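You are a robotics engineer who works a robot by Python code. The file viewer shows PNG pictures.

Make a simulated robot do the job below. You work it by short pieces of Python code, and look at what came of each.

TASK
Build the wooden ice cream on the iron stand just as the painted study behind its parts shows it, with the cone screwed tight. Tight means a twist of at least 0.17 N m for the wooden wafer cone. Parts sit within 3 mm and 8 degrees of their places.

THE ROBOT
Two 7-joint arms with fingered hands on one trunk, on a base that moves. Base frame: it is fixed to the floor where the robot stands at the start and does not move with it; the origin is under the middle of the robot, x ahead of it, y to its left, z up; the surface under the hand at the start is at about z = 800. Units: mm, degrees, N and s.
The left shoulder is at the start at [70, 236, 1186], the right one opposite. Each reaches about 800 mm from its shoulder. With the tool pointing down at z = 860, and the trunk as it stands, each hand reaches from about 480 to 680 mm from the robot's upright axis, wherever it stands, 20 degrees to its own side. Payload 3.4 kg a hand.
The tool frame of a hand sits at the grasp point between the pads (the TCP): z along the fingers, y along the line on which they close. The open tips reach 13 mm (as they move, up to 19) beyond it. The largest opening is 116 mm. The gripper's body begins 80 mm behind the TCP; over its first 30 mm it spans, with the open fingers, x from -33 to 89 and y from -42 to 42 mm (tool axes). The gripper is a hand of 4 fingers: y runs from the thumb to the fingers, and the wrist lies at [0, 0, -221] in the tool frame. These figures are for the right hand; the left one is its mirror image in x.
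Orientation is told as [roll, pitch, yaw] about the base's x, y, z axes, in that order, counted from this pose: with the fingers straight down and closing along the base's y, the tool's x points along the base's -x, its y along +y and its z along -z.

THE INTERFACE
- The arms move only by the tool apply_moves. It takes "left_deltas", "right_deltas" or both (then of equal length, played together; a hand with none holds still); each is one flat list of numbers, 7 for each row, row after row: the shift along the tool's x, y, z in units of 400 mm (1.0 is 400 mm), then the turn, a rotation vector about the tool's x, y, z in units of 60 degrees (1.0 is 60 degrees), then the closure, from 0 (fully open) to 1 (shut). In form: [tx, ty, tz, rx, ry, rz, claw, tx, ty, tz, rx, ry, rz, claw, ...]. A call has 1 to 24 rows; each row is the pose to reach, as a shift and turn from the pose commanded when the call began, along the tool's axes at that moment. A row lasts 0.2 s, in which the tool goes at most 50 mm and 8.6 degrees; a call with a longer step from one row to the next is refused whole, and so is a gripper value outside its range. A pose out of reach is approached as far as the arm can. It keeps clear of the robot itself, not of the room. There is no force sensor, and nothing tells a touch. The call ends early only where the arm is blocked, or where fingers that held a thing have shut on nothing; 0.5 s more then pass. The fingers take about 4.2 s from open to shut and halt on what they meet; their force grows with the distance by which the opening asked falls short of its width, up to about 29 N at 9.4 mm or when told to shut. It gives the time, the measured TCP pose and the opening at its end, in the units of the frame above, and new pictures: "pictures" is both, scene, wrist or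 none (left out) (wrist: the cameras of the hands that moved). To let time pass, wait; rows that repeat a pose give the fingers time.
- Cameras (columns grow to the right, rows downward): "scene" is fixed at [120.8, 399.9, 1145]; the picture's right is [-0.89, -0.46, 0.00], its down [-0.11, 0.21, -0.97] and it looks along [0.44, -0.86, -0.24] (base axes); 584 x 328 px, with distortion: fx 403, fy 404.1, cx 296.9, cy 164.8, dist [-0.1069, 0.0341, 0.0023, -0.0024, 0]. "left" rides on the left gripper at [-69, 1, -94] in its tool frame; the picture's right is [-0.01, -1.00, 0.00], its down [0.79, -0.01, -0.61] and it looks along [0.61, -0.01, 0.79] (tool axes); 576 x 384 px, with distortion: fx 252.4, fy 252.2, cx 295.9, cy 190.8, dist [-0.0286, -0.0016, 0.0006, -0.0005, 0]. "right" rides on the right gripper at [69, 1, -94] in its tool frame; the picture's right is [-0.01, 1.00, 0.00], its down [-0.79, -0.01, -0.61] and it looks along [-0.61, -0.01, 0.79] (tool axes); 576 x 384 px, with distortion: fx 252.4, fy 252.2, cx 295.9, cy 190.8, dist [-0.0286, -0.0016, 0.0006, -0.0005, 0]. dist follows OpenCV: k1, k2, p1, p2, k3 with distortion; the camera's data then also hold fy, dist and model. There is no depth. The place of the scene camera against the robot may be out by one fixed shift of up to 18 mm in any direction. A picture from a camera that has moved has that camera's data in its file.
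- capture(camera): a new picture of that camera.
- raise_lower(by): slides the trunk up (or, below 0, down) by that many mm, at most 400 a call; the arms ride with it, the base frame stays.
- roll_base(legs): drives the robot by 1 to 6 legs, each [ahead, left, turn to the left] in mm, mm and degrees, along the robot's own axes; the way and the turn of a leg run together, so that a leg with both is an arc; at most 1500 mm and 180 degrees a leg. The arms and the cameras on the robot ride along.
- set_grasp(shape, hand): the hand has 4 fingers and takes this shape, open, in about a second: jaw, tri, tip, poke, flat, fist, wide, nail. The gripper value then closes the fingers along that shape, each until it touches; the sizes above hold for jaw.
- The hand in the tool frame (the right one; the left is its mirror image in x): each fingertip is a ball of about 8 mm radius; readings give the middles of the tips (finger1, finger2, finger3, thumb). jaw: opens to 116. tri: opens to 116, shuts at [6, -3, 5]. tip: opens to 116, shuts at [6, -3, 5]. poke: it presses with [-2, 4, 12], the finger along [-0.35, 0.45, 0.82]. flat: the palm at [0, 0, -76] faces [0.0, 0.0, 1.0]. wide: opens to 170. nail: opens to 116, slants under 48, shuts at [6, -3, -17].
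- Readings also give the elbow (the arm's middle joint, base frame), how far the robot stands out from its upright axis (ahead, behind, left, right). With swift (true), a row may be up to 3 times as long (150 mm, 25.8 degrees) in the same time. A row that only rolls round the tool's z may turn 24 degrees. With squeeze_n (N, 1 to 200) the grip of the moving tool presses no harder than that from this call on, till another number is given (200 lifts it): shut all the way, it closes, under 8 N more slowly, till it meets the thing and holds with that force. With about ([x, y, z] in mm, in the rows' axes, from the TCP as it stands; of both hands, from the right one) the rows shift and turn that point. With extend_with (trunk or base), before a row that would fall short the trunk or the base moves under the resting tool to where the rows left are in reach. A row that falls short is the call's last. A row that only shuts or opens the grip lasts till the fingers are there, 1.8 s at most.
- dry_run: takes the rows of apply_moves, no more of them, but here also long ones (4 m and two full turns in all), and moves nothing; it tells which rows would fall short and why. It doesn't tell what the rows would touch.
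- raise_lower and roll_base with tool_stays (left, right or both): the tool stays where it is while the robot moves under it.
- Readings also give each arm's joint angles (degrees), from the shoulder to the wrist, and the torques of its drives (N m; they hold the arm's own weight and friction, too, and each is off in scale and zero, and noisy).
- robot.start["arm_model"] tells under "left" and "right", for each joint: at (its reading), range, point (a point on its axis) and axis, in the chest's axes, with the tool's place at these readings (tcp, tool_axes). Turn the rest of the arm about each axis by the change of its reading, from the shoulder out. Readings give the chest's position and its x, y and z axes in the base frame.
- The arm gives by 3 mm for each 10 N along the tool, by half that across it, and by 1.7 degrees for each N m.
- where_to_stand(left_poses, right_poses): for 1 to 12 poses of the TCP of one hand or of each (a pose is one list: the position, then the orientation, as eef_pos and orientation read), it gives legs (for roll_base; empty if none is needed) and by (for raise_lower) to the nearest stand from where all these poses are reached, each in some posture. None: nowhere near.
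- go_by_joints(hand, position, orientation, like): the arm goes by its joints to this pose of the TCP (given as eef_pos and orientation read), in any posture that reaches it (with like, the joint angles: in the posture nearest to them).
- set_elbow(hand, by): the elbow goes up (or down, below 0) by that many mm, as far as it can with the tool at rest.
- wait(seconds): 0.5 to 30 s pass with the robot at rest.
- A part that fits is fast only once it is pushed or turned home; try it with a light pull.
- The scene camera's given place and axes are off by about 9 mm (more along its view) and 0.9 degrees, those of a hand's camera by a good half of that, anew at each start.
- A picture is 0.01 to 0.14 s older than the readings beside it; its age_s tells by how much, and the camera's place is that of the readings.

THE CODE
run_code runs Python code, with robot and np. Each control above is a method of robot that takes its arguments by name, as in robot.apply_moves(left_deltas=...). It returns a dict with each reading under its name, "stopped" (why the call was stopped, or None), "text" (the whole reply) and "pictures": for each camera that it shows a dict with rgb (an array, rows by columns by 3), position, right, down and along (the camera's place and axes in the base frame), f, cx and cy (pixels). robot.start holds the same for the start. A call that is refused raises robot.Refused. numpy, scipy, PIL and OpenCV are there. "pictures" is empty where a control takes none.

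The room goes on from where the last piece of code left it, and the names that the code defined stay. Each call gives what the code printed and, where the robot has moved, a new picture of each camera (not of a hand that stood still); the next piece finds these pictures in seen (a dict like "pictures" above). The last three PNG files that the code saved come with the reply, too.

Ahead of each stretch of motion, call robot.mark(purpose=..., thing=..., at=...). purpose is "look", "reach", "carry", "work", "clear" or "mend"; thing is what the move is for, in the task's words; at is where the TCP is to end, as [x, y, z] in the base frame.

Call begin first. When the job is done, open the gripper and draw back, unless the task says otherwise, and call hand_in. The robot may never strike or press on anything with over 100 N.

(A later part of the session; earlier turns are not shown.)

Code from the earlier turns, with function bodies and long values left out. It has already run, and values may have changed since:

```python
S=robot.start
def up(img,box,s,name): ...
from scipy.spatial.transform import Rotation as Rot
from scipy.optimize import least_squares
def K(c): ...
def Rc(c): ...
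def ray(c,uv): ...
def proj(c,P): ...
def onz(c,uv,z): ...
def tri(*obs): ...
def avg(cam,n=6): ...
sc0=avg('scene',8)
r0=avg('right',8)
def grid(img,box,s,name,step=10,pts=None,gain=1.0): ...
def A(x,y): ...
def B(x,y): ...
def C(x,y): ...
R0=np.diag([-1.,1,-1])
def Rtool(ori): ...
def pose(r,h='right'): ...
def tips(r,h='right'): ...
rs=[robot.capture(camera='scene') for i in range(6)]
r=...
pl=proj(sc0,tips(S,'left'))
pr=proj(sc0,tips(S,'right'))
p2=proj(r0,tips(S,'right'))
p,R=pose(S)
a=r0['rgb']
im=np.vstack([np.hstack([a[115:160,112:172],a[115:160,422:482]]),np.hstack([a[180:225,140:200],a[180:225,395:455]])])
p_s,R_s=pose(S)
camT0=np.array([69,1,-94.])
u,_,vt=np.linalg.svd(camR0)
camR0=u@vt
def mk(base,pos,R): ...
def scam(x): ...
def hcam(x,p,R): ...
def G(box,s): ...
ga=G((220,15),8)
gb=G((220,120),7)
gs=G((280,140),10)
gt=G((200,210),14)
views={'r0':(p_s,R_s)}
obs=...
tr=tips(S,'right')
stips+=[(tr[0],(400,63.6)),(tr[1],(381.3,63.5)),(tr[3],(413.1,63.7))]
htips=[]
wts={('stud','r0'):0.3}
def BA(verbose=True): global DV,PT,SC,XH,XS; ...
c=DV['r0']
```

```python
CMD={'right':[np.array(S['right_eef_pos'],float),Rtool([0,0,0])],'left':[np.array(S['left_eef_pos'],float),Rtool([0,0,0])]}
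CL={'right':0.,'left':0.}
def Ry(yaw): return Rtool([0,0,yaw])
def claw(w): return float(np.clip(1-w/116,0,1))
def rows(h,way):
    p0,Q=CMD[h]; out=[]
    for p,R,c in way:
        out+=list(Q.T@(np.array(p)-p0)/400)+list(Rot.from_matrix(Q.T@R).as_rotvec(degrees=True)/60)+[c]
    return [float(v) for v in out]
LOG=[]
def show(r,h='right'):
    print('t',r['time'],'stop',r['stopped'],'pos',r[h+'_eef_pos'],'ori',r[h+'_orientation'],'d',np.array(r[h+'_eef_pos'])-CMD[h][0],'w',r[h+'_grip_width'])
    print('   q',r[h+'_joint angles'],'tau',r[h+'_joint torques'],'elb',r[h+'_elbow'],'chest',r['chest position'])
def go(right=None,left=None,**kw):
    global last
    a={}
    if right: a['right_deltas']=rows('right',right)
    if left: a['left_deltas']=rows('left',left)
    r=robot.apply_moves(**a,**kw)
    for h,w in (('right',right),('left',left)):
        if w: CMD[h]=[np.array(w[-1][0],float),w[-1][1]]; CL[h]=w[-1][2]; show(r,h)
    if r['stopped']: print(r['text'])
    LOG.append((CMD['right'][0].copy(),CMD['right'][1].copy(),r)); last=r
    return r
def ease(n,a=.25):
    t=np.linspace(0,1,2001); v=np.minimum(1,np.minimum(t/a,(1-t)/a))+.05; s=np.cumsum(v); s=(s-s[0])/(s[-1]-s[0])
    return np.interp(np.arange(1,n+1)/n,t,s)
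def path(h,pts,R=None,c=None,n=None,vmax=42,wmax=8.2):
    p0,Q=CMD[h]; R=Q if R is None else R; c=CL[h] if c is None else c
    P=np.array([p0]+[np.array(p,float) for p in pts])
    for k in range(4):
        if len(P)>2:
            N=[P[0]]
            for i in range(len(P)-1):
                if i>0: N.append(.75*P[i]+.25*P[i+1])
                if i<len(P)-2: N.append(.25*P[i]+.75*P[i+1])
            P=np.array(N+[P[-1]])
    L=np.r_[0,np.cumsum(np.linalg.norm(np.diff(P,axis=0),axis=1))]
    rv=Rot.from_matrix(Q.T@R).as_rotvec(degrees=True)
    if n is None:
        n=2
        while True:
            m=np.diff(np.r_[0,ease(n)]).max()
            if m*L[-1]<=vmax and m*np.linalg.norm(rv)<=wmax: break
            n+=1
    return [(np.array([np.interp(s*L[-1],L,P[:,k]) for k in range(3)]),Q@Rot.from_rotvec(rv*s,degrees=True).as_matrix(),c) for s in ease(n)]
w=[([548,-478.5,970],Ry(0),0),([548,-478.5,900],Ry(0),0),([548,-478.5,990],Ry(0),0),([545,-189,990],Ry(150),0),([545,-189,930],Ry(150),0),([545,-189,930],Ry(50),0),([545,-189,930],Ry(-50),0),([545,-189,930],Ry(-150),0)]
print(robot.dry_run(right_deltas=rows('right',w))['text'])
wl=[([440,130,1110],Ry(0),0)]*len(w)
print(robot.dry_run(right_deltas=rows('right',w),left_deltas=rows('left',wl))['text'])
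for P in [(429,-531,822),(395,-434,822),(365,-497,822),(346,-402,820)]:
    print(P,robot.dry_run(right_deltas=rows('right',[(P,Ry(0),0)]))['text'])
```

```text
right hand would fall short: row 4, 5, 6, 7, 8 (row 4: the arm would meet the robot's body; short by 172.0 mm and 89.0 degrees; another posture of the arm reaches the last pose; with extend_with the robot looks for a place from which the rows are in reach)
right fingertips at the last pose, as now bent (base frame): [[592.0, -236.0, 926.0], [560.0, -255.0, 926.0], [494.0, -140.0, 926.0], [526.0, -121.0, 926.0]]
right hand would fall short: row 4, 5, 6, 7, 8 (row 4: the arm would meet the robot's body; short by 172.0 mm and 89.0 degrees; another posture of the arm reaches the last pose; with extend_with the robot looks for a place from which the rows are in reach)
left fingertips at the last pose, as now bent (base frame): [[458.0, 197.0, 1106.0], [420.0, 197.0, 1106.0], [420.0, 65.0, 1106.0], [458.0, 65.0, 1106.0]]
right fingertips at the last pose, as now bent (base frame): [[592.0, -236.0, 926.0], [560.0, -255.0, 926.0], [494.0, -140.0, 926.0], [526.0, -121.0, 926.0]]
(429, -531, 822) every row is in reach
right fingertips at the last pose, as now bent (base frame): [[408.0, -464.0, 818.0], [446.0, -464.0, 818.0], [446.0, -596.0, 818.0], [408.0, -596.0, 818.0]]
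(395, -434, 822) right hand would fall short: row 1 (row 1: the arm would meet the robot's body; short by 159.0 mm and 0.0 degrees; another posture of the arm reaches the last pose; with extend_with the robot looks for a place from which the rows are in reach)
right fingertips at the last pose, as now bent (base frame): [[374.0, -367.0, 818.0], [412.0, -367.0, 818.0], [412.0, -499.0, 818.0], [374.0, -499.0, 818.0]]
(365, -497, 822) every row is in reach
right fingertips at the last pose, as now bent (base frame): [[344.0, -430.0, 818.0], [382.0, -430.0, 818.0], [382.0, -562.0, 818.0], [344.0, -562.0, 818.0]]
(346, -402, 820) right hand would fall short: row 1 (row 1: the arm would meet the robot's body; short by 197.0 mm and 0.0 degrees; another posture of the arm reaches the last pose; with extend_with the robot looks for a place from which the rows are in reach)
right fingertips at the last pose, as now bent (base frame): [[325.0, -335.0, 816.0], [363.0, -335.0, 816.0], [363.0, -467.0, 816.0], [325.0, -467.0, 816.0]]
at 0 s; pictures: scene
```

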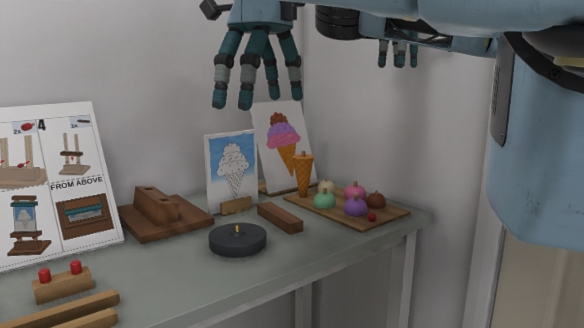

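```python
AM=S['arm_model']
def fk(q,h='right',chest=None,axes=None):
    m=AM[h]; T=np.eye(4); pts=[]
    for i in range(7):
        p=np.array(m['point'][i]); a=np.array(m['axis'][i]); a=a/np.linalg.norm(a)
        pts.append(T[:3,:3]@p+T[:3,3])
        R=Rot.from_rotvec(a*np.radians(q[i]-m['at'][i])).as_matrix(); M=np.eye(4); M[:3,:3]=R; M[:3,3]=p-R@p; T=T@M
    ch=np.array(S['chest position'] if chest is None else chest); Ax=np.array(S['chest axes'] if axes is None else axes).T
    return ch+Ax@(T[:3,:3]@np.array(m['tcp'])+T[:3,3]),Ax@T[:3,:3]@np.array(m['tool_axes']).T,np.array(pts)@Ax.T+ch
def ik(p,R,q3,dz=0,h='right'):
    rg=np.array(AM[h]['range']); ch=np.array(S['chest position'])+[0,0,dz]; best=None
    idx=[0,1,3,4,5,6]
    for q0 in ([60,10,60,0,90,0],[80,30,60,np.clip(q3,-80,80),90,0]):
        def f(x):
            P,Q,_=fk(np.insert(x,2,q3),h,ch); return np.r_[P-p,Rot.from_matrix(Q.T@R).as_rotvec(degrees=True)*3]
        s=least_squares(f,q0,bounds=(rg[idx,0],rg[idx,1]),max_nfev=40)
        if best is None or s.cost<best.cost: best=s
        if best.cost<.1: break
    q=np.insert(best.x,2,q3); return q,np.sqrt(2*best.cost),fk(q,h,ch)[2][3]
l0=S['pictures']['left']
for uv in [(385,97),(350,163),(312,235)]: print('floor/wall',onz(l0,uv,0))
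wall=lambda P:0.404*(P[0]-255)+0.915*(P[1]+545)
print([wall(onz(l0,uv,0)) for uv in [(385,97),(350,163),(312,235)]])
for dz in (0,100,160):
  print('dz',dz)
  for n,P in [('cone',(548,-478,900)),('stand',(545,-189,925)),('top',(545,-189,1080)),('purple',(395,-434,822)),('purple hi',(395,-434,1000)),('cherry',(346,-402,820))]:
    s=''
    for q3 in (-75,-50,-25,0,25,50):
        q,e,el=ik(np.array(P),Ry(0),q3,dz)
        s+=f' | {q3}: '+(f'q2 {q[1]:.0f} q4 {q[3]:.0f} q6 {q[5]:.0f} w {wall(el):.0f}' if e<1 else f'x{e:.0f}')
    print(n,s)
```

```text
floor/wall [ 120.6  -479.47    0.  ]
floor/wall [-238.14 -364.74    0.  ]
floor/wall [-813.55 -183.65    0.  ]
[np.float64(5.666404772670013), np.float64(-34.29551682646715), np.float64(-101.05872401536192)]
dz 0
cone  | -75: q2 54 q4 54 q6 86 w 91 | -50: q2 51 q4 54 q6 94 w 99 | -25: q2 43 q4 54 q6 101 w 121 | 0: x63 | 25: x10 | 50: q2 6 q4 54 q6 102 w 264
stand  | -75: q2 36 q4 80 q6 94 w 177 | -50: q2 29 q4 80 q6 106 w 197 | -25: x11 | 0: x31 | 25: x18 | 50: x46
top  | -75: q2 33 q4 76 q6 107 w 189 | -50: x16 | -25: x59 | 0: x91 | 25: x77 | 50: x61
purple  | -75: q2 83 q4 102 q6 69 w -17 | -50: q2 82 q4 102 q6 72 w -18 | -25: q2 77 q4 102 q6 77 w -18 | 0: x95 | 25: x34 | 50: q2 -12 q4 102 q6 111 w 301
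purple hi  | -75: q2 89 q4 109 q6 96 w -29 | -50: q2 89 q4 109 q6 96 w -29 | -25: q2 89 q4 109 q6 97 w -29 | 0: x139 | 25: x82 | 50: x27
cherry  | -75: q2 90 q4 116 q6 65 w -32 | -50: q2 90 q4 116 q6 65 w -32 | -25: q2 91 q4 116 q6 65 w -32 | 0: x88 | 25: x32 | 50: q2 -21 q4 116 q6 112 w 325
dz 100
cone  | -75: q2 46 q4 40 q6 75 w 122 | -50: q2 43 q4 40 q6 81 w 128 | -25: q2 37 q4 40 q6 87 w 145 | 0: x65 | 25: x10 | 50: q2 10 q4 40 q6 88 w 239
stand  | -75: q2 32 q4 73 q6 84 w 187 | -50: q2 26 q4 73 q6 95 w 202 | -25: q2 12 q4 73 q6 105 w 243 | 0: x19 | 25: x7 | 50: x35
top  | -75: q2 36 q4 80 q6 99 w 178 | -50: q2 29 q4 80 q6 112 w 200 | -25: x31 | 0: x55 | 25: x41 | 50: x48
purple  | -75: q2 73 q4 89 q6 58 w 8 | -50: q2 69 q4 89 q6 64 w 5 | -25: q2 60 q4 89 q6 73 w 12 | 0: x91 | 25: x39 | 50: q2 -10 q4 89 q6 96 w 278
purple hi  | -75: q2 88 q4 108 q6 80 w -27 | -50: q2 88 q4 108 q6 80 w -27 | -25: q2 86 q4 108 q6 82 w -28 | 0: x108 | 25: x54 | 50: x12
cherry  | -75: q2 79 q4 103 q6 55 w -11 | -50: q2 76 q4 103 q6 59 w -14 | -25: q2 68 q4 103 q6 67 w -15 | 0: x84 | 25: x35 | 50: q2 -18 q4 103 q6 97 w 300
dz 160
cone  | -75: x1 | -50: x1 | -25: x1 | 0: x65 | 25: x7 | 50: x1
stand  | -75: q2 28 q4 65 q6 78 w 202 | -50: q2 22 q4 65 q6 88 w 214 | -25: q2 10 q4 65 q6 95 w 249 | 0: x21 | 25: q2 -22 q4 65 q6 93 w 362 | 50: x24
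top  | -75: q2 36 q4 80 q6 93 w 177 | -50: q2 29 q4 80 q6 106 w 197 | -25: x9 | 0: x28 | 25: x17 | 50: x45
purple  | -75: q2 64 q4 77 q6 52 w 31 | -50: q2 60 q4 77 q6 60 w 29 | -25: q2 50 q4 77 q6 69 w 42 | 0: x86 | 25: x40 | 50: q2 -7 q4 77 q6 85 w 262
purple hi  | -75: q2 85 q4 104 q6 71 w -20 | -50: q2 84 q4 104 q6 74 w -21 | -25: q2 79 q4 104 q6 78 w -21 | 0: x96 | 25: x36 | 50: q2 -12 q4 104 q6 113 w 306
cherry  | -75: q2 70 q4 91 q6 50 w 9 | -50: q2 66 q4 91 q6 56 w 5 | -25: q2 56 q4 91 q6 66 w 11 | 0: x80 | 25: x37 | 50: q2 -16 q4 91 q6 87 w 284
at 0 s; pictures: none, as the robot has not moved
```

```python
def swiv(pts):
    s,e,w=pts[1],pts[3],pts[5]; a=(w-s)/np.linalg.norm(w-s)
    dn=np.array([0,0,-1.])+a*a[2]; dn/=np.linalg.norm(dn); out=np.cross(dn,a)
    return np.degrees(np.arctan2((e-s)@out,(e-s)@dn))
def ik(p,R,sw,dz=0,h='right'):
    rg=np.array(AM[h]['range']); ch=np.array(S['chest position'])+[0,0,dz]
    def f(x):
        P,Q,pts=fk(x,h,ch); return np.r_[P-p,Rot.from_matrix(Q.T@R).as_rotvec(degrees=True)*3,(swiv(pts)-sw)*2]
    s=least_squares(f,np.array([55,20+sw*.4,-sw*.8+1,70,-sw+1,95,1.]),method='lm')
    q=s.x; return q,np.sqrt(2*s.cost),fk(q,h,ch)[2][3],np.all((q>=rg[:,0])&(q<=rg[:,1]))
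print(swiv(fk(S['right_joint angles'])[2]))
for dz in (0,70,130,200):
  print('dz',dz)
  for n,P in [('cone',(548,-478,900)),('cone hi',(548,-478,980)),('stand',(545,-189,925)),('top',(545,-189,1080)),('purple',(395,-434,822)),('purple hi',(395,-434,920)),('cherry',(346,-402,820)),('mid',(500,-300,1000))]:
    s=''
    for sw in (-40,-20,0,20,40,60):
        q,e,el,ok=ik(np.array(P),Ry(0),sw,dz)
        s+=f' |{sw}: '+((f'{q[1]:.0f} {q[2]:.0f} {q[5]:.0f} w{wall(el):.0f}'+('' if ok else ' LIM')) if e<1 else f'x{e:.0f}')
    print(f'{n:10s}',s)
```

```text
-79.04789148802983
dz 0
cone        |-40: 6 49 103 w263 |-20: 13 33 107 w231 |0: 24 -169 262 w195 LIM |20: 149 179 107 w160 LIM |40: 40 -19 103 w128 |60: 48 -42 96 w104
cone hi     |-40: 7 46 111 w265 |-20: 14 30 116 w232 LIM |0: 26 -172 253 w195 LIM |20: 33 -4 116 w157 LIM |40: 43 -23 111 w124 |60: 51 -46 104 w100
stand       |-40: -30 28 246 w403 LIM |-20: -15 -166 250 w359 LIM |0: -5 -183 248 w310 LIM |20: 9 -19 120 w262 LIM |40: 21 -36 114 w220 |60: 31 -55 104 w191
top         |-40: -30 31 129 w417 LIM |-20: -15 -164 233 w379 LIM |0: -5 -181 232 w335 LIM |20: 8 -18 136 w288 LIM |40: 19 -35 129 w244 LIM |60: 28 -54 118 w210 LIM
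purple      |-40: -16 56 107 w324 |-20: -5 42 115 w264 |0: 14 -151 254 w195 LIM |20: 22 21 115 w125 |40: 38 12 107 w62 |60: 54 2 96 w14
purple hi   |-40: -13 51 121 w327 LIM |-20: -1 39 130 w263 LIM |0: 18 -154 237 w189 LIM |20: 28 21 130 w116 LIM |40: 44 14 121 w51 LIM |60: 61 7 108 w2
cherry      |-40: -24 55 109 w346 LIM |-20: -13 41 117 w279 LIM |0: 8 -150 251 w203 LIM |20: 18 23 117 w124 LIM |40: 34 17 109 w54 |60: 51 11 97 w0
mid         |-40: -23 34 126 w382 LIM |-20: -5 -160 235 w327 LIM |0: 7 -175 232 w264 LIM |20: 21 -7 135 w201 LIM |40: 36 -22 126 w145 LIM |60: 131 137 114 w103 LIM
dz 70
cone        |-40: 7 52 93 w251 |-20: 13 35 96 w225 |0: 24 -167 273 w196 LIM |20: 29 -0 96 w166 |40: 37 341 93 w140 LIM |60: 44 -41 87 w120
cone hi     |-40: 6 49 104 w264 |-20: 13 32 108 w232 |0: 25 -169 261 w195 LIM |20: 149 179 108 w159 LIM |40: 41 -20 104 w127 |60: 49 -42 97 w103
stand       |-40: -28 28 105 w390 LIM |-20: -14 -166 259 w347 LIM |0: -4 -184 258 w300 LIM |20: 9 -20 111 w255 |40: 20 -37 105 w217 |60: 29 -57 96 w192
top         |-40: -30 29 123 w413 LIM |-20: -15 -165 240 w372 LIM |0: -5 -182 238 w324 LIM |20: 9 -18 130 w275 LIM |40: 21 -35 123 w231 LIM |60: 30 -54 112 w198
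purple      |-40: -16 59 96 w316 |-20: -6 44 103 w261 |0: 12 -151 266 w198 LIM |20: 19 19 103 w132 |40: 34 8 96 w74 |60: 49 -4 87 w28
purple hi   |-40: -16 55 111 w326 |-20: -5 41 119 w265 LIM |0: 15 -152 249 w194 LIM |20: 24 21 119 w122 LIM |40: 40 13 111 w58 |60: 56 4 100 w9
cherry      |-40: -25 59 98 w339 LIM |-20: -14 43 104 w277 |0: 6 211 264 w205 LIM |20: 15 21 104 w131 |40: 31 12 98 w65 |60: 47 3 88 w13
mid         |-40: -23 35 118 w375 LIM |-20: -6 -158 244 w319 LIM |0: 6 -174 241 w256 LIM |20: 20 -6 126 w194 LIM |40: 35 -21 118 w139 LIM |60: 132 139 107 w99 LIM
dz 130
cone        |-40: 12 53 82 w228 |-20: 16 35 84 w213 |0: 24 -168 286 w196 LIM |20: 153 178 84 w178 LIM |40: 32 338 82 w163 LIM |60: 37 -43 78 w151
cone hi     |-40: 7 51 96 w256 |-20: 13 34 100 w228 |0: 24 -167 270 w196 LIM |20: 29 -0 100 w164 |40: 142 161 96 w135 LIM |60: 46 -41 90 w114
stand       |-40: -26 29 96 w378 LIM |-20: -12 -166 269 w338 LIM |0: -4 -184 268 w295 LIM |20: 8 -21 101 w254 |40: 19 -38 96 w221 |60: 27 -58 88 w200
top         |-40: -30 28 116 w406 LIM |-20: -15 -166 247 w363 LIM |0: -5 -183 245 w314 LIM |20: 9 -19 123 w265 LIM |40: 21 -35 116 w223 LIM |60: 31 -55 106 w192
purple      |-40: -14 62 87 w303 |-20: -6 45 92 w255 |0: 11 -151 277 w198 LIM |20: 18 18 92 w140 |40: 32 5 87 w87 |60: 45 -10 79 w46
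purple hi   |-40: -16 58 102 w321 |-20: -6 43 109 w264 |0: 13 -151 259 w197 LIM |20: 21 20 109 w128 |40: 36 10 102 w67 |60: 52 -1 92 w20
cherry      |-40: -23 61 88 w328 LIM |-20: -14 45 267 w272 LIM |0: 5 211 276 w206 LIM |20: 13 19 93 w138 LIM |40: 28 8 88 w77 |60: 44 -4 80 w29
mid         |-40: -23 37 111 w367 LIM |-20: -10 21 118 w312 LIM |0: 6 -174 250 w250 LIM |20: 19 -6 118 w190 LIM |40: 34 -21 111 w138 |60: 46 -41 100 w101
dz 200
cone        |-40: x12 |-20: x12 |0: x12 |20: x12 |40: x12 |60: x12
cone hi     |-40: 11 53 84 w234 |-20: 15 35 87 w216 |0: 24 -168 283 w196 LIM |20: 153 179 87 w175 LIM |40: 33 339 84 w157 LIM |60: 39 -42 80 w144
stand       |-40: -22 31 85 w362 |-20: -10 -165 282 w329 LIM |0: -4 -184 281 w294 LIM |20: 173 158 89 w262 LIM |40: 15 -40 85 w237 |60: 21 -60 79 w222
top         |-40: -29 28 252 w395 LIM |-20: -14 -166 256 w351 LIM |0: -4 -184 254 w303 LIM |20: 9 -20 114 w257 |40: 21 -36 108 w218 |60: 30 -56 99 w191
purple      |-40: -9 64 74 w280 |-20: -2 47 78 w242 LIM |0: 13 209 291 w197 LIM |20: 17 15 78 w150 LIM |40: 29 -0 74 w108 |60: 40 -18 68 w75
purple hi   |-40: -15 61 91 w310 |-20: -6 45 97 w258 |0: 11 -151 272 w198 LIM |20: 19 19 97 w136 |40: 33 6 91 w80 |60: 47 -8 83 w37
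cherry      |-40: -19 64 76 w308 |-20: -11 46 280 w261 LIM |0: 6 211 289 w205 LIM |20: 12 17 80 w147 LIM |40: 26 3 76 w94 |60: 39 -12 69 w53
mid         |-40: -22 39 101 w356 |-20: -10 22 107 w303 |0: 5 -173 262 w245 LIM |20: 18 -6 107 w189 |40: 31 -22 101 w142 |60: 43 -42 91 w109
at 0 s; pictures: none, as the robot has not moved
```

```python
def ik(p,R,sw,ch,q0=None,h='right',ax=None):
    rg=np.array(AM[h]['range'])
    def f(x):
        P,Q,pts=fk(x,h,ch,ax); return np.r_[P-p,Rot.from_matrix(Q.T@R).as_rotvec(degrees=True)*3,(swiv(pts)-sw)*2]
    q0=np.array([40,20+sw*.4,-sw*.8+5,70,-sw+1,95,1.]) if q0 is None else np.clip(q0,rg[:,0]+.5,rg[:,1]-.5)
    s=least_squares(f,q0,bounds=(rg[:,0],rg[:,1]))
    return s.x,np.sqrt(2*s.cost),fk(s.x,h,ch,ax)[2][3]
def jline(q0,q1,ch):
    for s in np.linspace(0,1,6):
        P,Q,pts=fk(np.array(q0)*(1-s)+np.array(q1)*s,'right',ch); print(P,'tilt',round(np.degrees(np.arccos(-Q[2,2]))),'elbow w',round(wall(pts[3])),'wrist w',round(wall(pts[5])),'tcp w',round(wall(P)))
ch=np.array(S['chest position'])+[0,0,120]
q,e,el=ik(np.array([548,-478.5,1000]),Ry(60),25,ch); print(q,e,el,wall(el))
jline(S['right_joint angles'],q,ch)
robot.mark(purpose='reach',thing='wooden wafer cone',at=[548,-478.5,1000])
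r=robot.raise_lower(by=120); print(r['text'])
CMD['left'][0][2]+=120; CMD['right'][0][2]+=120; last=r
def snap(name,r=None):
    r=last if r is None else r
    c=avg('right',5); IM[name]=c; IM['s'+name]=avg('scene',5); RD[name]=r
    p,R=pose(r); print('cam in tool',(c['position']-p)@R,Rot.from_matrix(R.T@Rc(c)@camR0.T).as_rotvec(degrees=True))
    P,Q,_=fk(r['right_joint angles'],'right',r['chest position'],r['chest axes']); print('fk-read',P-p,Rot.from_matrix(Q@R.T).as_rotvec(degrees=True),'swivel',swiv(_))
IM={'r0':r0,'sr0':sc0};RD={'r0':S}
snap('r1')
```

```text
[  48.83   32.7    -4.72   52.3  -154.66  103.39   13.55] 3.9160417556489403e-13 [ 262.52 -381.47 1176.34] 152.66296493986562
code9:11: RuntimeWarning: invalid value encountered in arccos
  P,Q,pts=fk(np.array(q0)*(1-s)+np.array(q1)*s,'right',ch); print(P,'tilt',round(np.degrees(np.arccos(-Q[2,2]))),'elbow w',round(wall(pts[3])),'wrist w',round(wall(pts[5])),'tcp w',round(wall(P)))
Traceback (most recent call last):
  File "code9", line 14, in <module>
    jline(S['right_joint angles'],q,ch)
    ~~~~~^^^^^^^^^^^^^^^^^^^^^^^^^^^^^^
  File "code9", line 11, in jline
    P,Q,pts=fk(np.array(q0)*(1-s)+np.array(q1)*s,'right',ch); print(P,'tilt',round(np.degrees(np.arccos(-Q[2,2]))),'elbow w',round(wall(pts[3])),'wrist w',round(wall(pts[5])),'tcp w',round(wall(P)))
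                                                                             ~~~~~^^^^^^^^^^^^^^^^^^^^^^^^^^^^^^^^
ValueError: cannot convert float NaN to integer
at 0 s; pictures: none, as the robot has not moved
```

```python
rg=np.array(AM['right']['range'])
targets=[('cone',(548,-478,900)),('conehi',(548,-478,1000)),('stand',(545,-189,925)),('top',(545,-189,1075)),('pink',(429,-531,822)),('purple',(395,-434,822)),('purplehi',(395,-434,900)),('cherry',(346,-402,820)),('mid',(500,-290,1040))]
def swrange(P,th,sh,dz):
    Rz=Rot.from_euler('z',th,degrees=True).as_matrix(); ch=np.array([sh[0],sh[1],1187+dz]); ok=[]
    q=np.array([60,0,70,80,100,95,0.])
    for sw in range(-90,-10,10):
        q,e,el=ik(np.array(P),Ry(30),sw,ch,q,ax=Rz.T)
        if e<.5 and q[1]>-12 and q[5]<113 and q[3]>25: ok.append(sw)
    return (min(ok),max(ok)) if ok else None
for th,sh,dz in [(0,(0,0),130),(20,(0,0),200),(25,(-40,25),180),(30,(-50,30),190),(35,(-60,30),190),(40,(-70,35),190),(30,(0,0),240),(30,(-20,60),200)]:
    print(th,sh,dz,[(n,swrange(P,th,sh,dz)) for n,P in targets])
print(robot.where_to_stand(right_poses=[list(P)+[0,0,30] for n,P in targets])['text'])
```

```text
0 (0, 0) 130 [('cone', (-90, -20)), ('conehi', (-90, -20)), ('stand', None), ('top', None), ('pink', (-90, -20)), ('purple', (-30, -20)), ('purplehi', (-30, -20)), ('cherry', None), ('mid', None)]
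20 (0, 0) 200 [('cone', (-90, -20)), ('conehi', (-90, -20)), ('stand', (-20, -20)), ('top', None), ('pink', (-90, -20)), ('purple', (-90, -30)), ('purplehi', (-90, -20)), ('cherry', (-90, -40)), ('mid', None)]
25 (-40, 25) 180 [('cone', None), ('conehi', (-90, -20)), ('stand', (-40, -20)), ('top', None), ('pink', None), ('purple', (-90, -30)), ('purplehi', (-90, -20)), ('cherry', (-90, -30)), ('mid', (-90, -40))]
30 (-50, 30) 190 [('cone', None), ('conehi', (-90, -20)), ('stand', (-90, -20)), ('top', (-50, -50)), ('pink', None), ('purple', (-90, -30)), ('purplehi', (-90, -20)), ('cherry', (-90, -30)), ('mid', (-90, -40))]
35 (-60, 30) 190 [('cone', None), ('conehi', (-90, -20)), ('stand', (-90, -20)), ('top', (-90, -50)), ('pink', None), ('purple', (-90, -30)), ('purplehi', (-90, -20)), ('cherry', (-90, -30)), ('mid', (-90, -40))]
40 (-70, 35) 190 [('cone', None), ('conehi', None), ('stand', (-90, -20)), ('top', (-90, -50)), ('pink', None), ('purple', (-80, -20)), ('purplehi', (-90, -20)), ('cherry', (-80, -30)), ('mid', (-90, -40))]
30 (0, 0) 240 [('cone', (-90, -20)), ('conehi', (-90, -20)), ('stand', (-30, -20)), ('top', None), ('pink', None), ('purple', (-90, -30)), ('purplehi', (-90, -30)), ('cherry', (-80, -30)), ('mid', (-90, -20))]
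30 (-20, 60) 200 [('cone', None), ('conehi', (-90, -20)), ('stand', (-90, -20)), ('top', (-50, -50)), ('pink', None), ('purple', (-90, -30)), ('purplehi', (-90, -20)), ('cherry', (-90, -30)), ('mid', (-90, -40))]
legs: [[75.0, 0.0, 0.0]]
by: 0.0
at 0 s; pictures: scene
```

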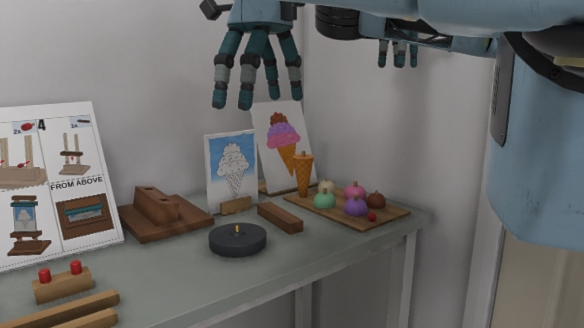

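```python
def margins(th,sh,dz,sw,verbose=False):
    Rz=Rot.from_euler('z',th,degrees=True).as_matrix(); ch=np.array([sh[0],sh[1],1187+dz]); q=np.array([60,0,70,80,100,95,0.]); m=[]
    for n,P in targets:
        q,e,el=ik(np.array(P),Ry(30),sw,ch,q,ax=Rz.T)
        m.append(min(q[1]+19,115-q[5],(q[3]-25)*.6)-e*3)
        if verbose: print(n,q.round(0),round(e,1),el.round(0))
    return min(m)
res=[]
for th in (30,35,40,45):
  for sh in [(0,0),(-20,10),(-40,20),(0,30),(-20,40),(20,60)]:
    for dz in (130,160,190):
        res.append((round(margins(th,sh,dz,-65),1),th,sh,dz))
res.sort(reverse=True)
for th in (30,35,40,45): print([r for r in res if r[1]==th][:4])
margins(*res[0][1:],-65,True)
for uv in [(223,120),(224,95),(240,78),(280,74),(320,78),(333,95),(335,120),(328,170),(315,181),(240,176)]:
    P=onz(l0,uv,220); print('base',P,np.hypot(*P[:2]))
P=onz(DV['r0'],C(640,475),800); print('back',P,P[0]*.915-P[1]*.404)
grid(l0['rgb'],(150,0,576,300),3,'a.png',20,gain=1.4)
```

```text
[(np.float64(3.6), 30, (-40, 20), 130), (np.float64(3.3), 30, (-20, 40), 130), (np.float64(2.4), 30, (-20, 40), 160), (np.float64(1.8), 30, (-40, 20), 160)]
[(np.float64(7.7), 35, (-20, 40), 130), (np.float64(7.7), 35, (-40, 20), 130), (np.float64(5.8), 35, (20, 60), 130), (np.float64(4.0), 35, (0, 30), 160)]
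[(np.float64(8.5), 40, (-20, 10), 160), (np.float64(8.1), 40, (-40, 20), 130), (np.float64(7.6), 40, (-20, 10), 130), (np.float64(7.2), 40, (0, 30), 130)]
[(np.float64(6.1), 45, (0, 0), 130), (np.float64(-7.3), 45, (-20, 10), 130), (np.float64(-25.5), 45, (0, 0), 160), (np.float64(-25.7), 45, (-40, 20), 130)]
cone [ 40.  46. 118.  45. 122.  76.  -4.] 0.0 [ 397. -228. 1209.]
conehi [ 53.  44. 104.  63. 118.  90. -10.] 0.0 [ 423. -200. 1237.]
stand [ 53. -10.  93.  99. 127.  86.   9.] 0.0 [ 336.   30. 1183.]
top [ 64.  -9.  80. 112. 112. 104.   3.] 0.0 [ 362.   46. 1232.]
pink [ 18.  48. 145.  39. 124.  66. -17.] 0.0 [ 344. -271. 1179.]
purple [ 39.  27. 133.  79. 132.  72. -30.] 0.0 [ 376. -151. 1154.]
purplehi [ 47.  27. 124.  94. 129.  83. -35.] 0.0 [ 397. -134. 1176.]
cherry [ 42.  21. 137.  92. 137.  73. -40.] 0.0 [ 374. -119. 1151.]
mid [ 62.   3.  92. 113. 116. 101. -14.] 0.0 [ 393.   -8. 1218.]
base [ 88.97 226.31 220.  ] 243.1688945229907
base [187.42 206.63 220.  ] 278.97243078006034
base [248.45 138.82 220.  ] 284.60584590274243
base [262.94  -6.71 220.  ] 263.025320420295
base [ 250.74 -151.29  220.  ] 292.84474455940466
base [ 190.68 -204.18  220.  ] 279.3707685140409
base [  92.7  -221.53  220.  ] 240.13790348758644
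base [-144.3  -213.61  220.  ] 257.78843458174083
base [-206.15 -157.72  220.  ] 259.5642503409093
base [-181.03  191.54  220.  ] 263.5466681750951
back [ 813.27 -440.34  800.  ] 922.0357837052613
at 0 s; pictures: a.png
```

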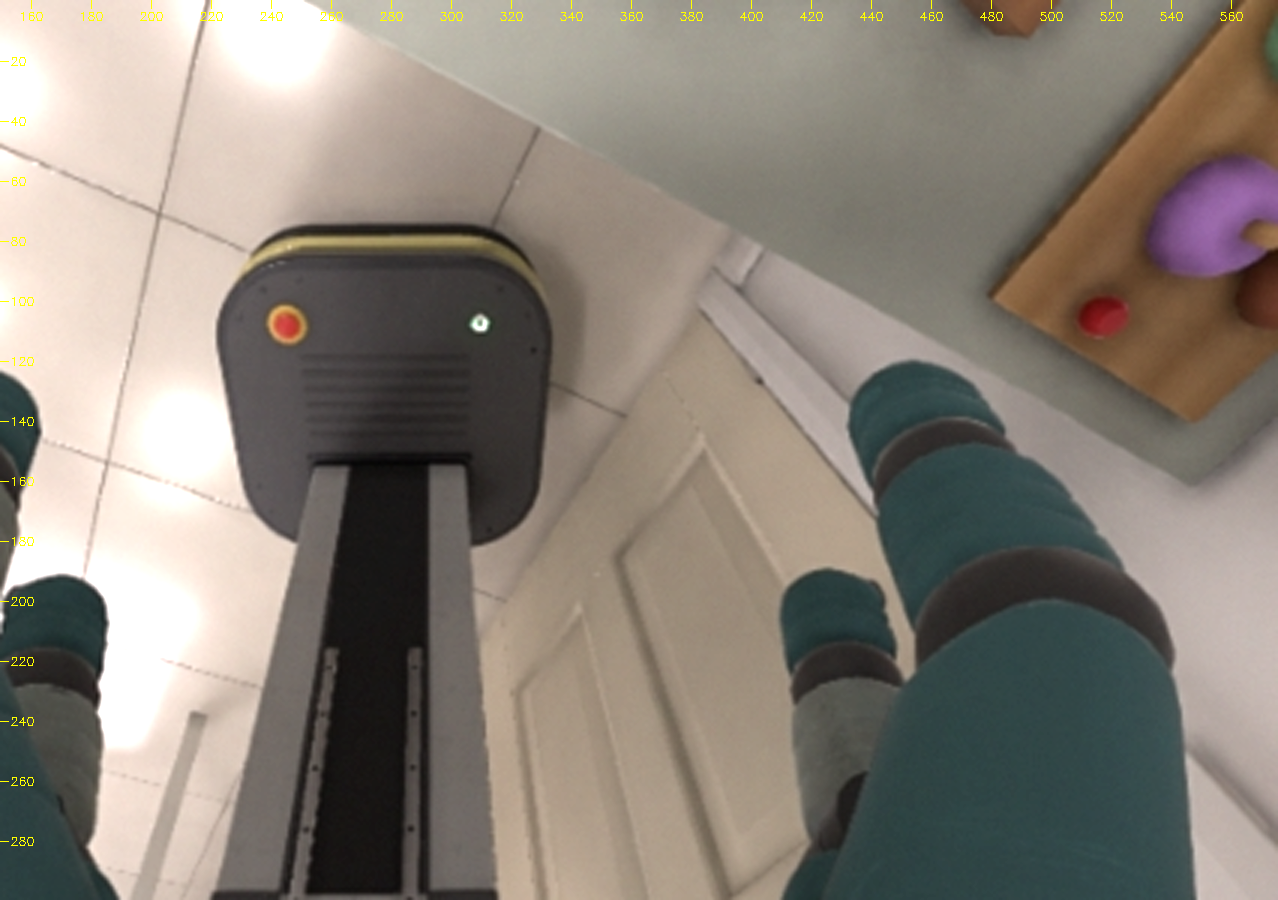

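```python
def snap(name,r=None):
    r=last if r is None else r
    c=avg('right',5); IM[name]=c; IM['s'+name]=avg('scene',5); RD[name]=r
    p,R=pose(r); print('cam in tool',(c['position']-p)@R,Rot.from_matrix(R.T@Rc(c)@camR0.T).as_rotvec(degrees=True))
    P,Q,_=fk(r['right_joint angles'],'right',r['chest position'],r['chest axes']); print('fk-read',P-p,Rot.from_matrix(Q@R.T).as_rotvec(degrees=True),'swivel',swiv(_))
IM={'r0':r0,'sr0':sc0};RD={'r0':S}
print(margins(38,(-25,20),140,-65))
robot.mark(purpose='reach',thing='wooden wafer cone',at=[548,-478.5,1000])
r=robot.raise_lower(by=140); print(r['text'])
r=robot.roll_base(legs=[[-17,27,38]]); print(r['text']); last=r
snap('r1')
```

```text
8.447202050662135
time: 2.4
left_eef_pos: [406.8, -63.3, 1237.0]
left_orientation: [0.1, 0.2, 0.0]
left_grip_width: 116.1
left_shape: jaw
left_fingertips: [[-18.6, 65.8, 4.8], [19.3, 66.1, 4.9], [19.0, -65.7, 4.8], [-18.4, -66.0, 5.1]]
left_joint angles: [97.1, 2.9, -73.9, 84.4, -84.3, 107.1, -6.6]
left_joint torques: [12.86, 0.16, 6.74, -0.39, 0.01, 0.03, -0.07]
left_elbow: [341.6, 222.3, 1366.7]
right_eef_pos: [323.6, -470.5, 1281.2]
right_orientation: [0.1, 0.0, 0.0]
right_grip_width: 115.7
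right_shape: jaw
right_fingertips: [[18.4, 66.1, 4.6], [-18.8, 66.1, 5.2], [-18.8, -66.5, 5.2], [18.5, -66.3, 4.5]]
right_joint angles: [96.1, -13.7, 62.4, 108.4, 73.9, 115.3, -9.8]
right_joint torques: [11.62, 0.72, -6.3, -1.14, 0.02, 0.08, -0.12]
right_elbow: [337.8, -198.3, 1369.0]
trunk travel left (down, up): [-833.0, 107.0]
robot x, y, heading: [-2.1, 4.6, -0.3]
stands out: [503.0, 263.0, 296.0, 545.0]
chest position: [5.1, -1.5, 1325.9]
chest axes: [[1.0, 0.0, -0.0031], [0.0, 1.0, 0.0011], [0.0031, -0.0011, 1.0]]
time: 4.8
left_eef_pos: [336.1, 218.8, 1236.7]
left_orientation: [0.2, 0.1, 37.8]
left_grip_width: 116.1
left_shape: jaw
left_fingertips: [[-18.6, 65.8, 4.8], [19.3, 66.1, 4.9], [19.0, -65.7, 4.8], [-18.4, -66.0, 5.1]]
left_joint angles: [97.1, 2.8, -73.9, 84.3, -84.3, 107.0, -6.6]
left_joint torques: [12.53, 0.45, 6.51, -0.33, -0.16, 0.04, -0.03]
left_elbow: [107.2, 405.9, 1369.7]
right_eef_pos: [518.8, -153.5, 1282.5]
right_orientation: [0.2, 0.1, 37.7]
right_grip_width: 115.7
right_shape: jaw
right_fingertips: [[18.4, 66.1, 4.6], [-18.8, 66.1, 5.2], [-18.8, -66.5, 5.2], [18.5, -66.3, 4.5]]
right_joint angles: [96.2, -13.5, 62.4, 108.3, 73.9, 115.3, -9.9]
right_joint torques: [11.73, 0.52, -6.11, -1.07, 0.06, 0.03, -0.1]
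right_elbow: [363.6, 72.5, 1368.8]
trunk travel left (down, up): [-833.0, 107.0]
robot x, y, heading: [-23.6, 22.1, 37.8]
stands out: [503.0, 263.0, 295.0, 546.0]
chest position: [-21.1, 19.5, 1325.4]
chest axes: [[0.7901, 0.613, -0.003], [-0.613, 0.7901, 0.0017], [0.0035, 0.0005, 1.0]]
cam in tool [ 67.99  -1.09 -94.99] [-0.03 -0.1  -0.12]
fk-read [-3.8  -2.42  0.17] [ 0.05 -0.14  0.1 ] swivel -79.03711604663815
at 5 s; pictures: scene, right, left
```

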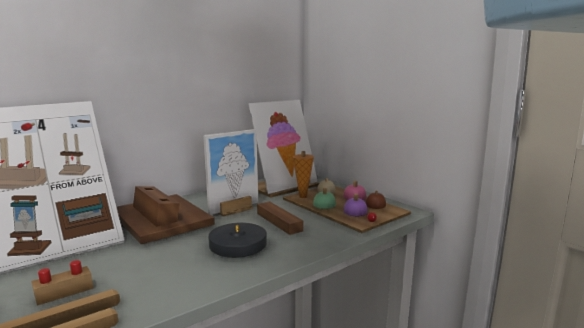

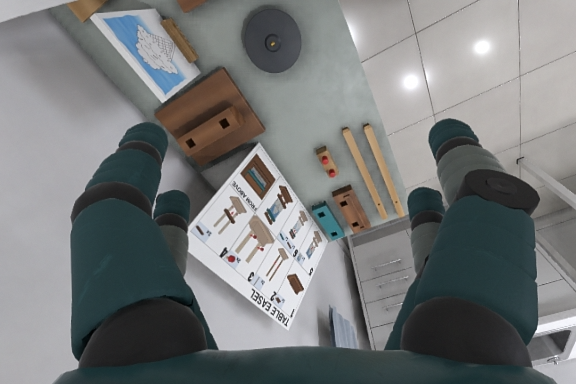

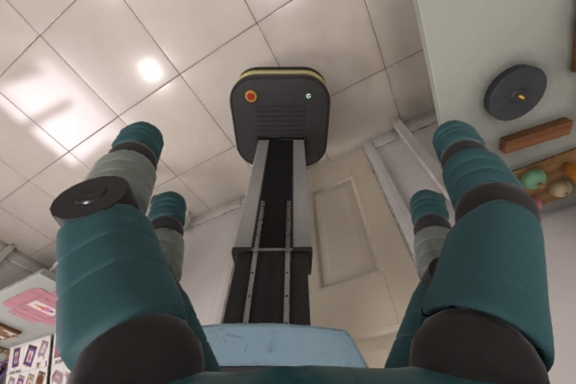

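```python
CMD['right']=[np.array([518.8,-153.8,1282.]),Ry(37.8)]; CMD['left']=[np.array([336.1,218.8,1236.7]),Ry(37.8)]
w=path('right',[[540,-440,1090],[548,-478.5,975]],Ry(100),claw(76))
chk=[w[len(w)//2],w[-1],([548,-478.5,900],Ry(100),0),([548,-478.5,1000],Ry(100),0),([545,-189,980],Ry(195),0),([545,-189,925],Ry(195),0),([545,-189,925],Ry(90),0),([545,-189,925],Ry(-10),0),([545,-189,925],Ry(-120),0)]
d=robot.dry_run(right_deltas=rows('right',chk)); print(d['text'],len(w))
if 'every row' in d['text']:
    robot.mark(purpose='reach',thing='wooden wafer cone',at=[548,-478.5,975])
    go(w); snap('r2')
    grid(IM['r1']['rgb'],(150,0,330,150),7,'a.png',10,gain=1.4)
    grid(IM['r2']['rgb'],(0,0,576,384),2,'b.png',20,gain=1.3)
```

```text
every row is in reach
right fingertips at the last pose, as now bent (base frame): [[609.0, -205.0, 921.0], [590.0, -238.0, 921.0], [476.0, -172.0, 921.0], [495.0, -139.0, 921.0]] 15
t 9.2 stop None pos [546.1, -477.8, 976.1] ori [0.3, -0.2, 99.8] d [-1.9  0.7  1.1] w 74.4
   q [86.6, 51.3, 115.7, 61.1, 80.2, 69.0, -83.0] tau [5.68, 0.96, -5.73, -0.87, 0.14, -0.01, -0.1] elb [437.3, -213.7, 1304.0] chest [-20.8, 19.4, 1326.3]
cam in tool [ 69.21   0.33 -94.34] [-0.01 -0.1  -0.1 ]
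fk-read [-3.02 -1.02  1.88] [ 0.03 -0.16 -0.04] swivel -108.74413919219268
at 9 s; pictures: scene, right, a.png, b.png
```

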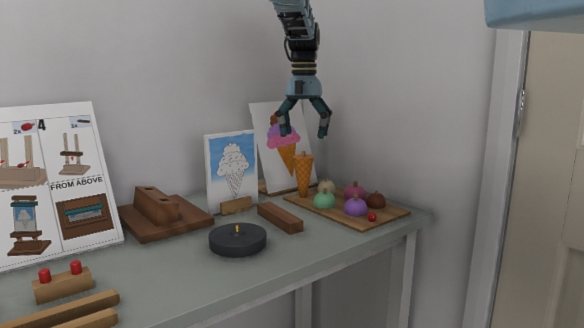

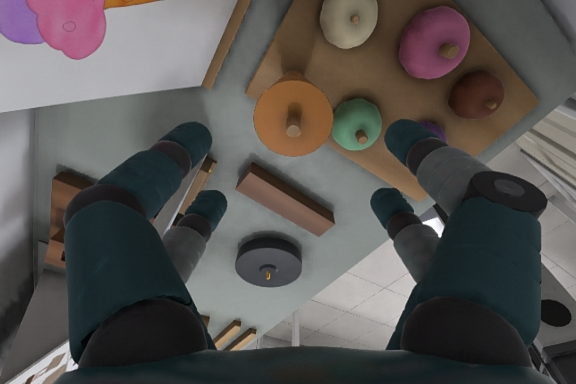

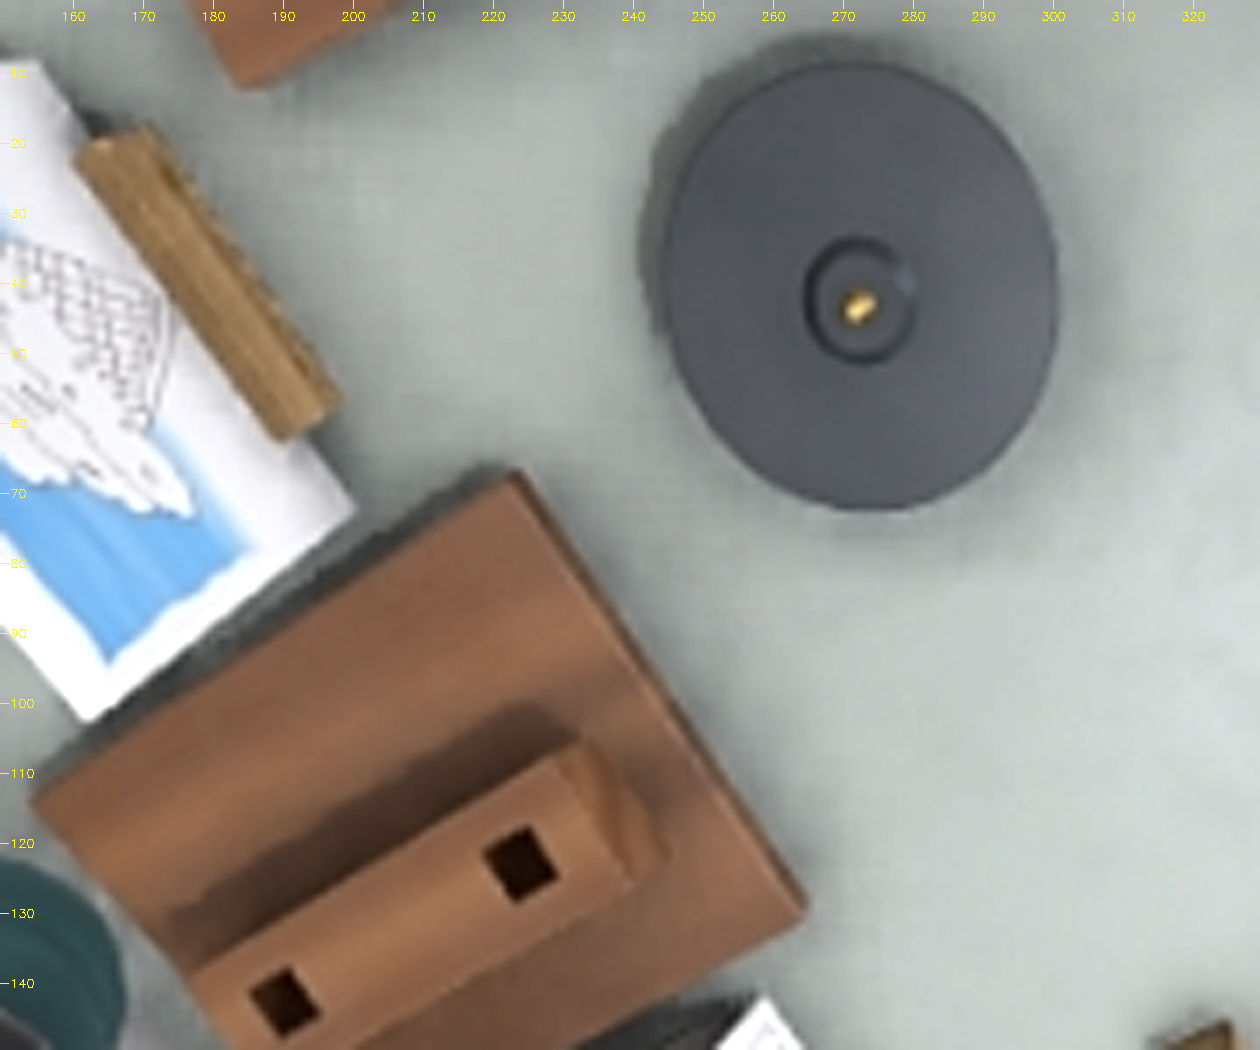

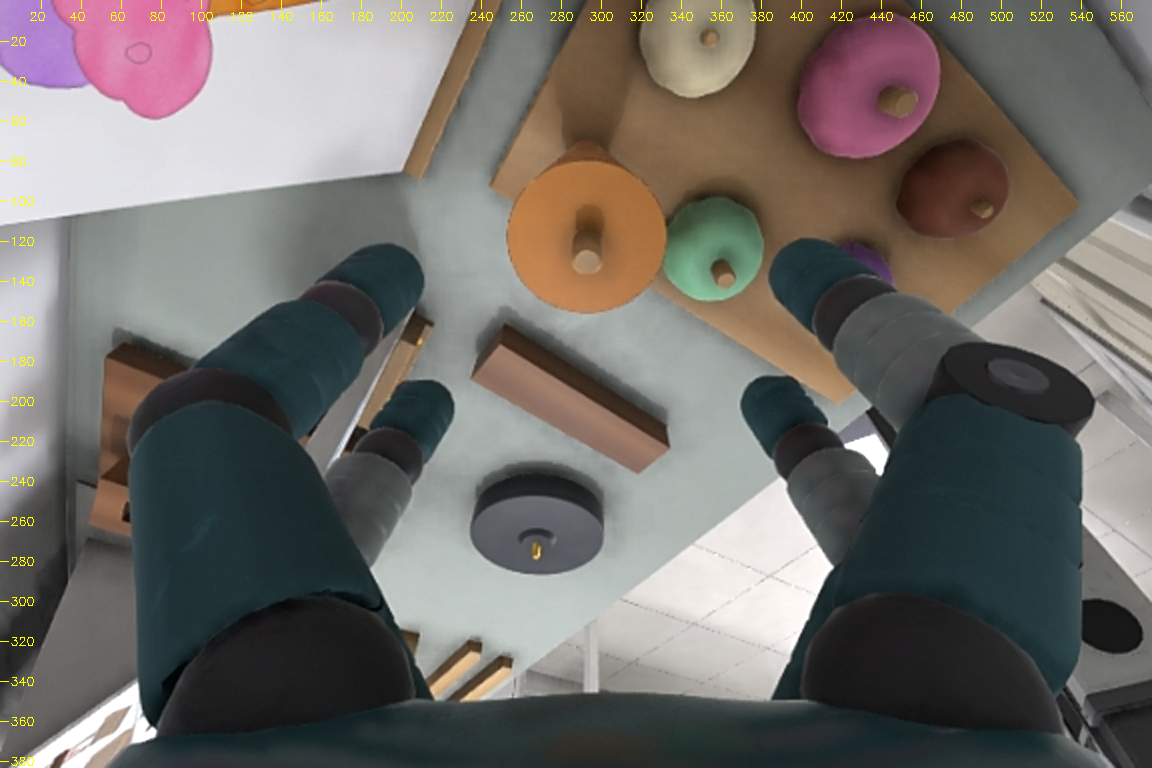

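```python
grid(IM['r2']['rgb'],(230,70,400,300),6,'a.png',10,gain=1.4)
grid(IM['r2']['rgb'],(310,0,550,210),6,'b.png',10,gain=1.5)
grid(IM['sr2']['rgb'],(265,85,345,205),9,'c.png',5,pts=proj(SC,tips(last)),gain=1.5)
print(last['right_fingertips'],proj(SC,tips(last)))
```

```text
[[19.0, 46.3, 4.7], [-18.7, 46.3, 4.3], [-19.5, -46.1, 4.9], [18.9, -46.0, 3.9]] [[324.13 132.04]
 [320.42 134.42]
 [283.   132.77]
 [288.05 129.91]]
at 9 s; pictures: a.png, b.png, c.png
```

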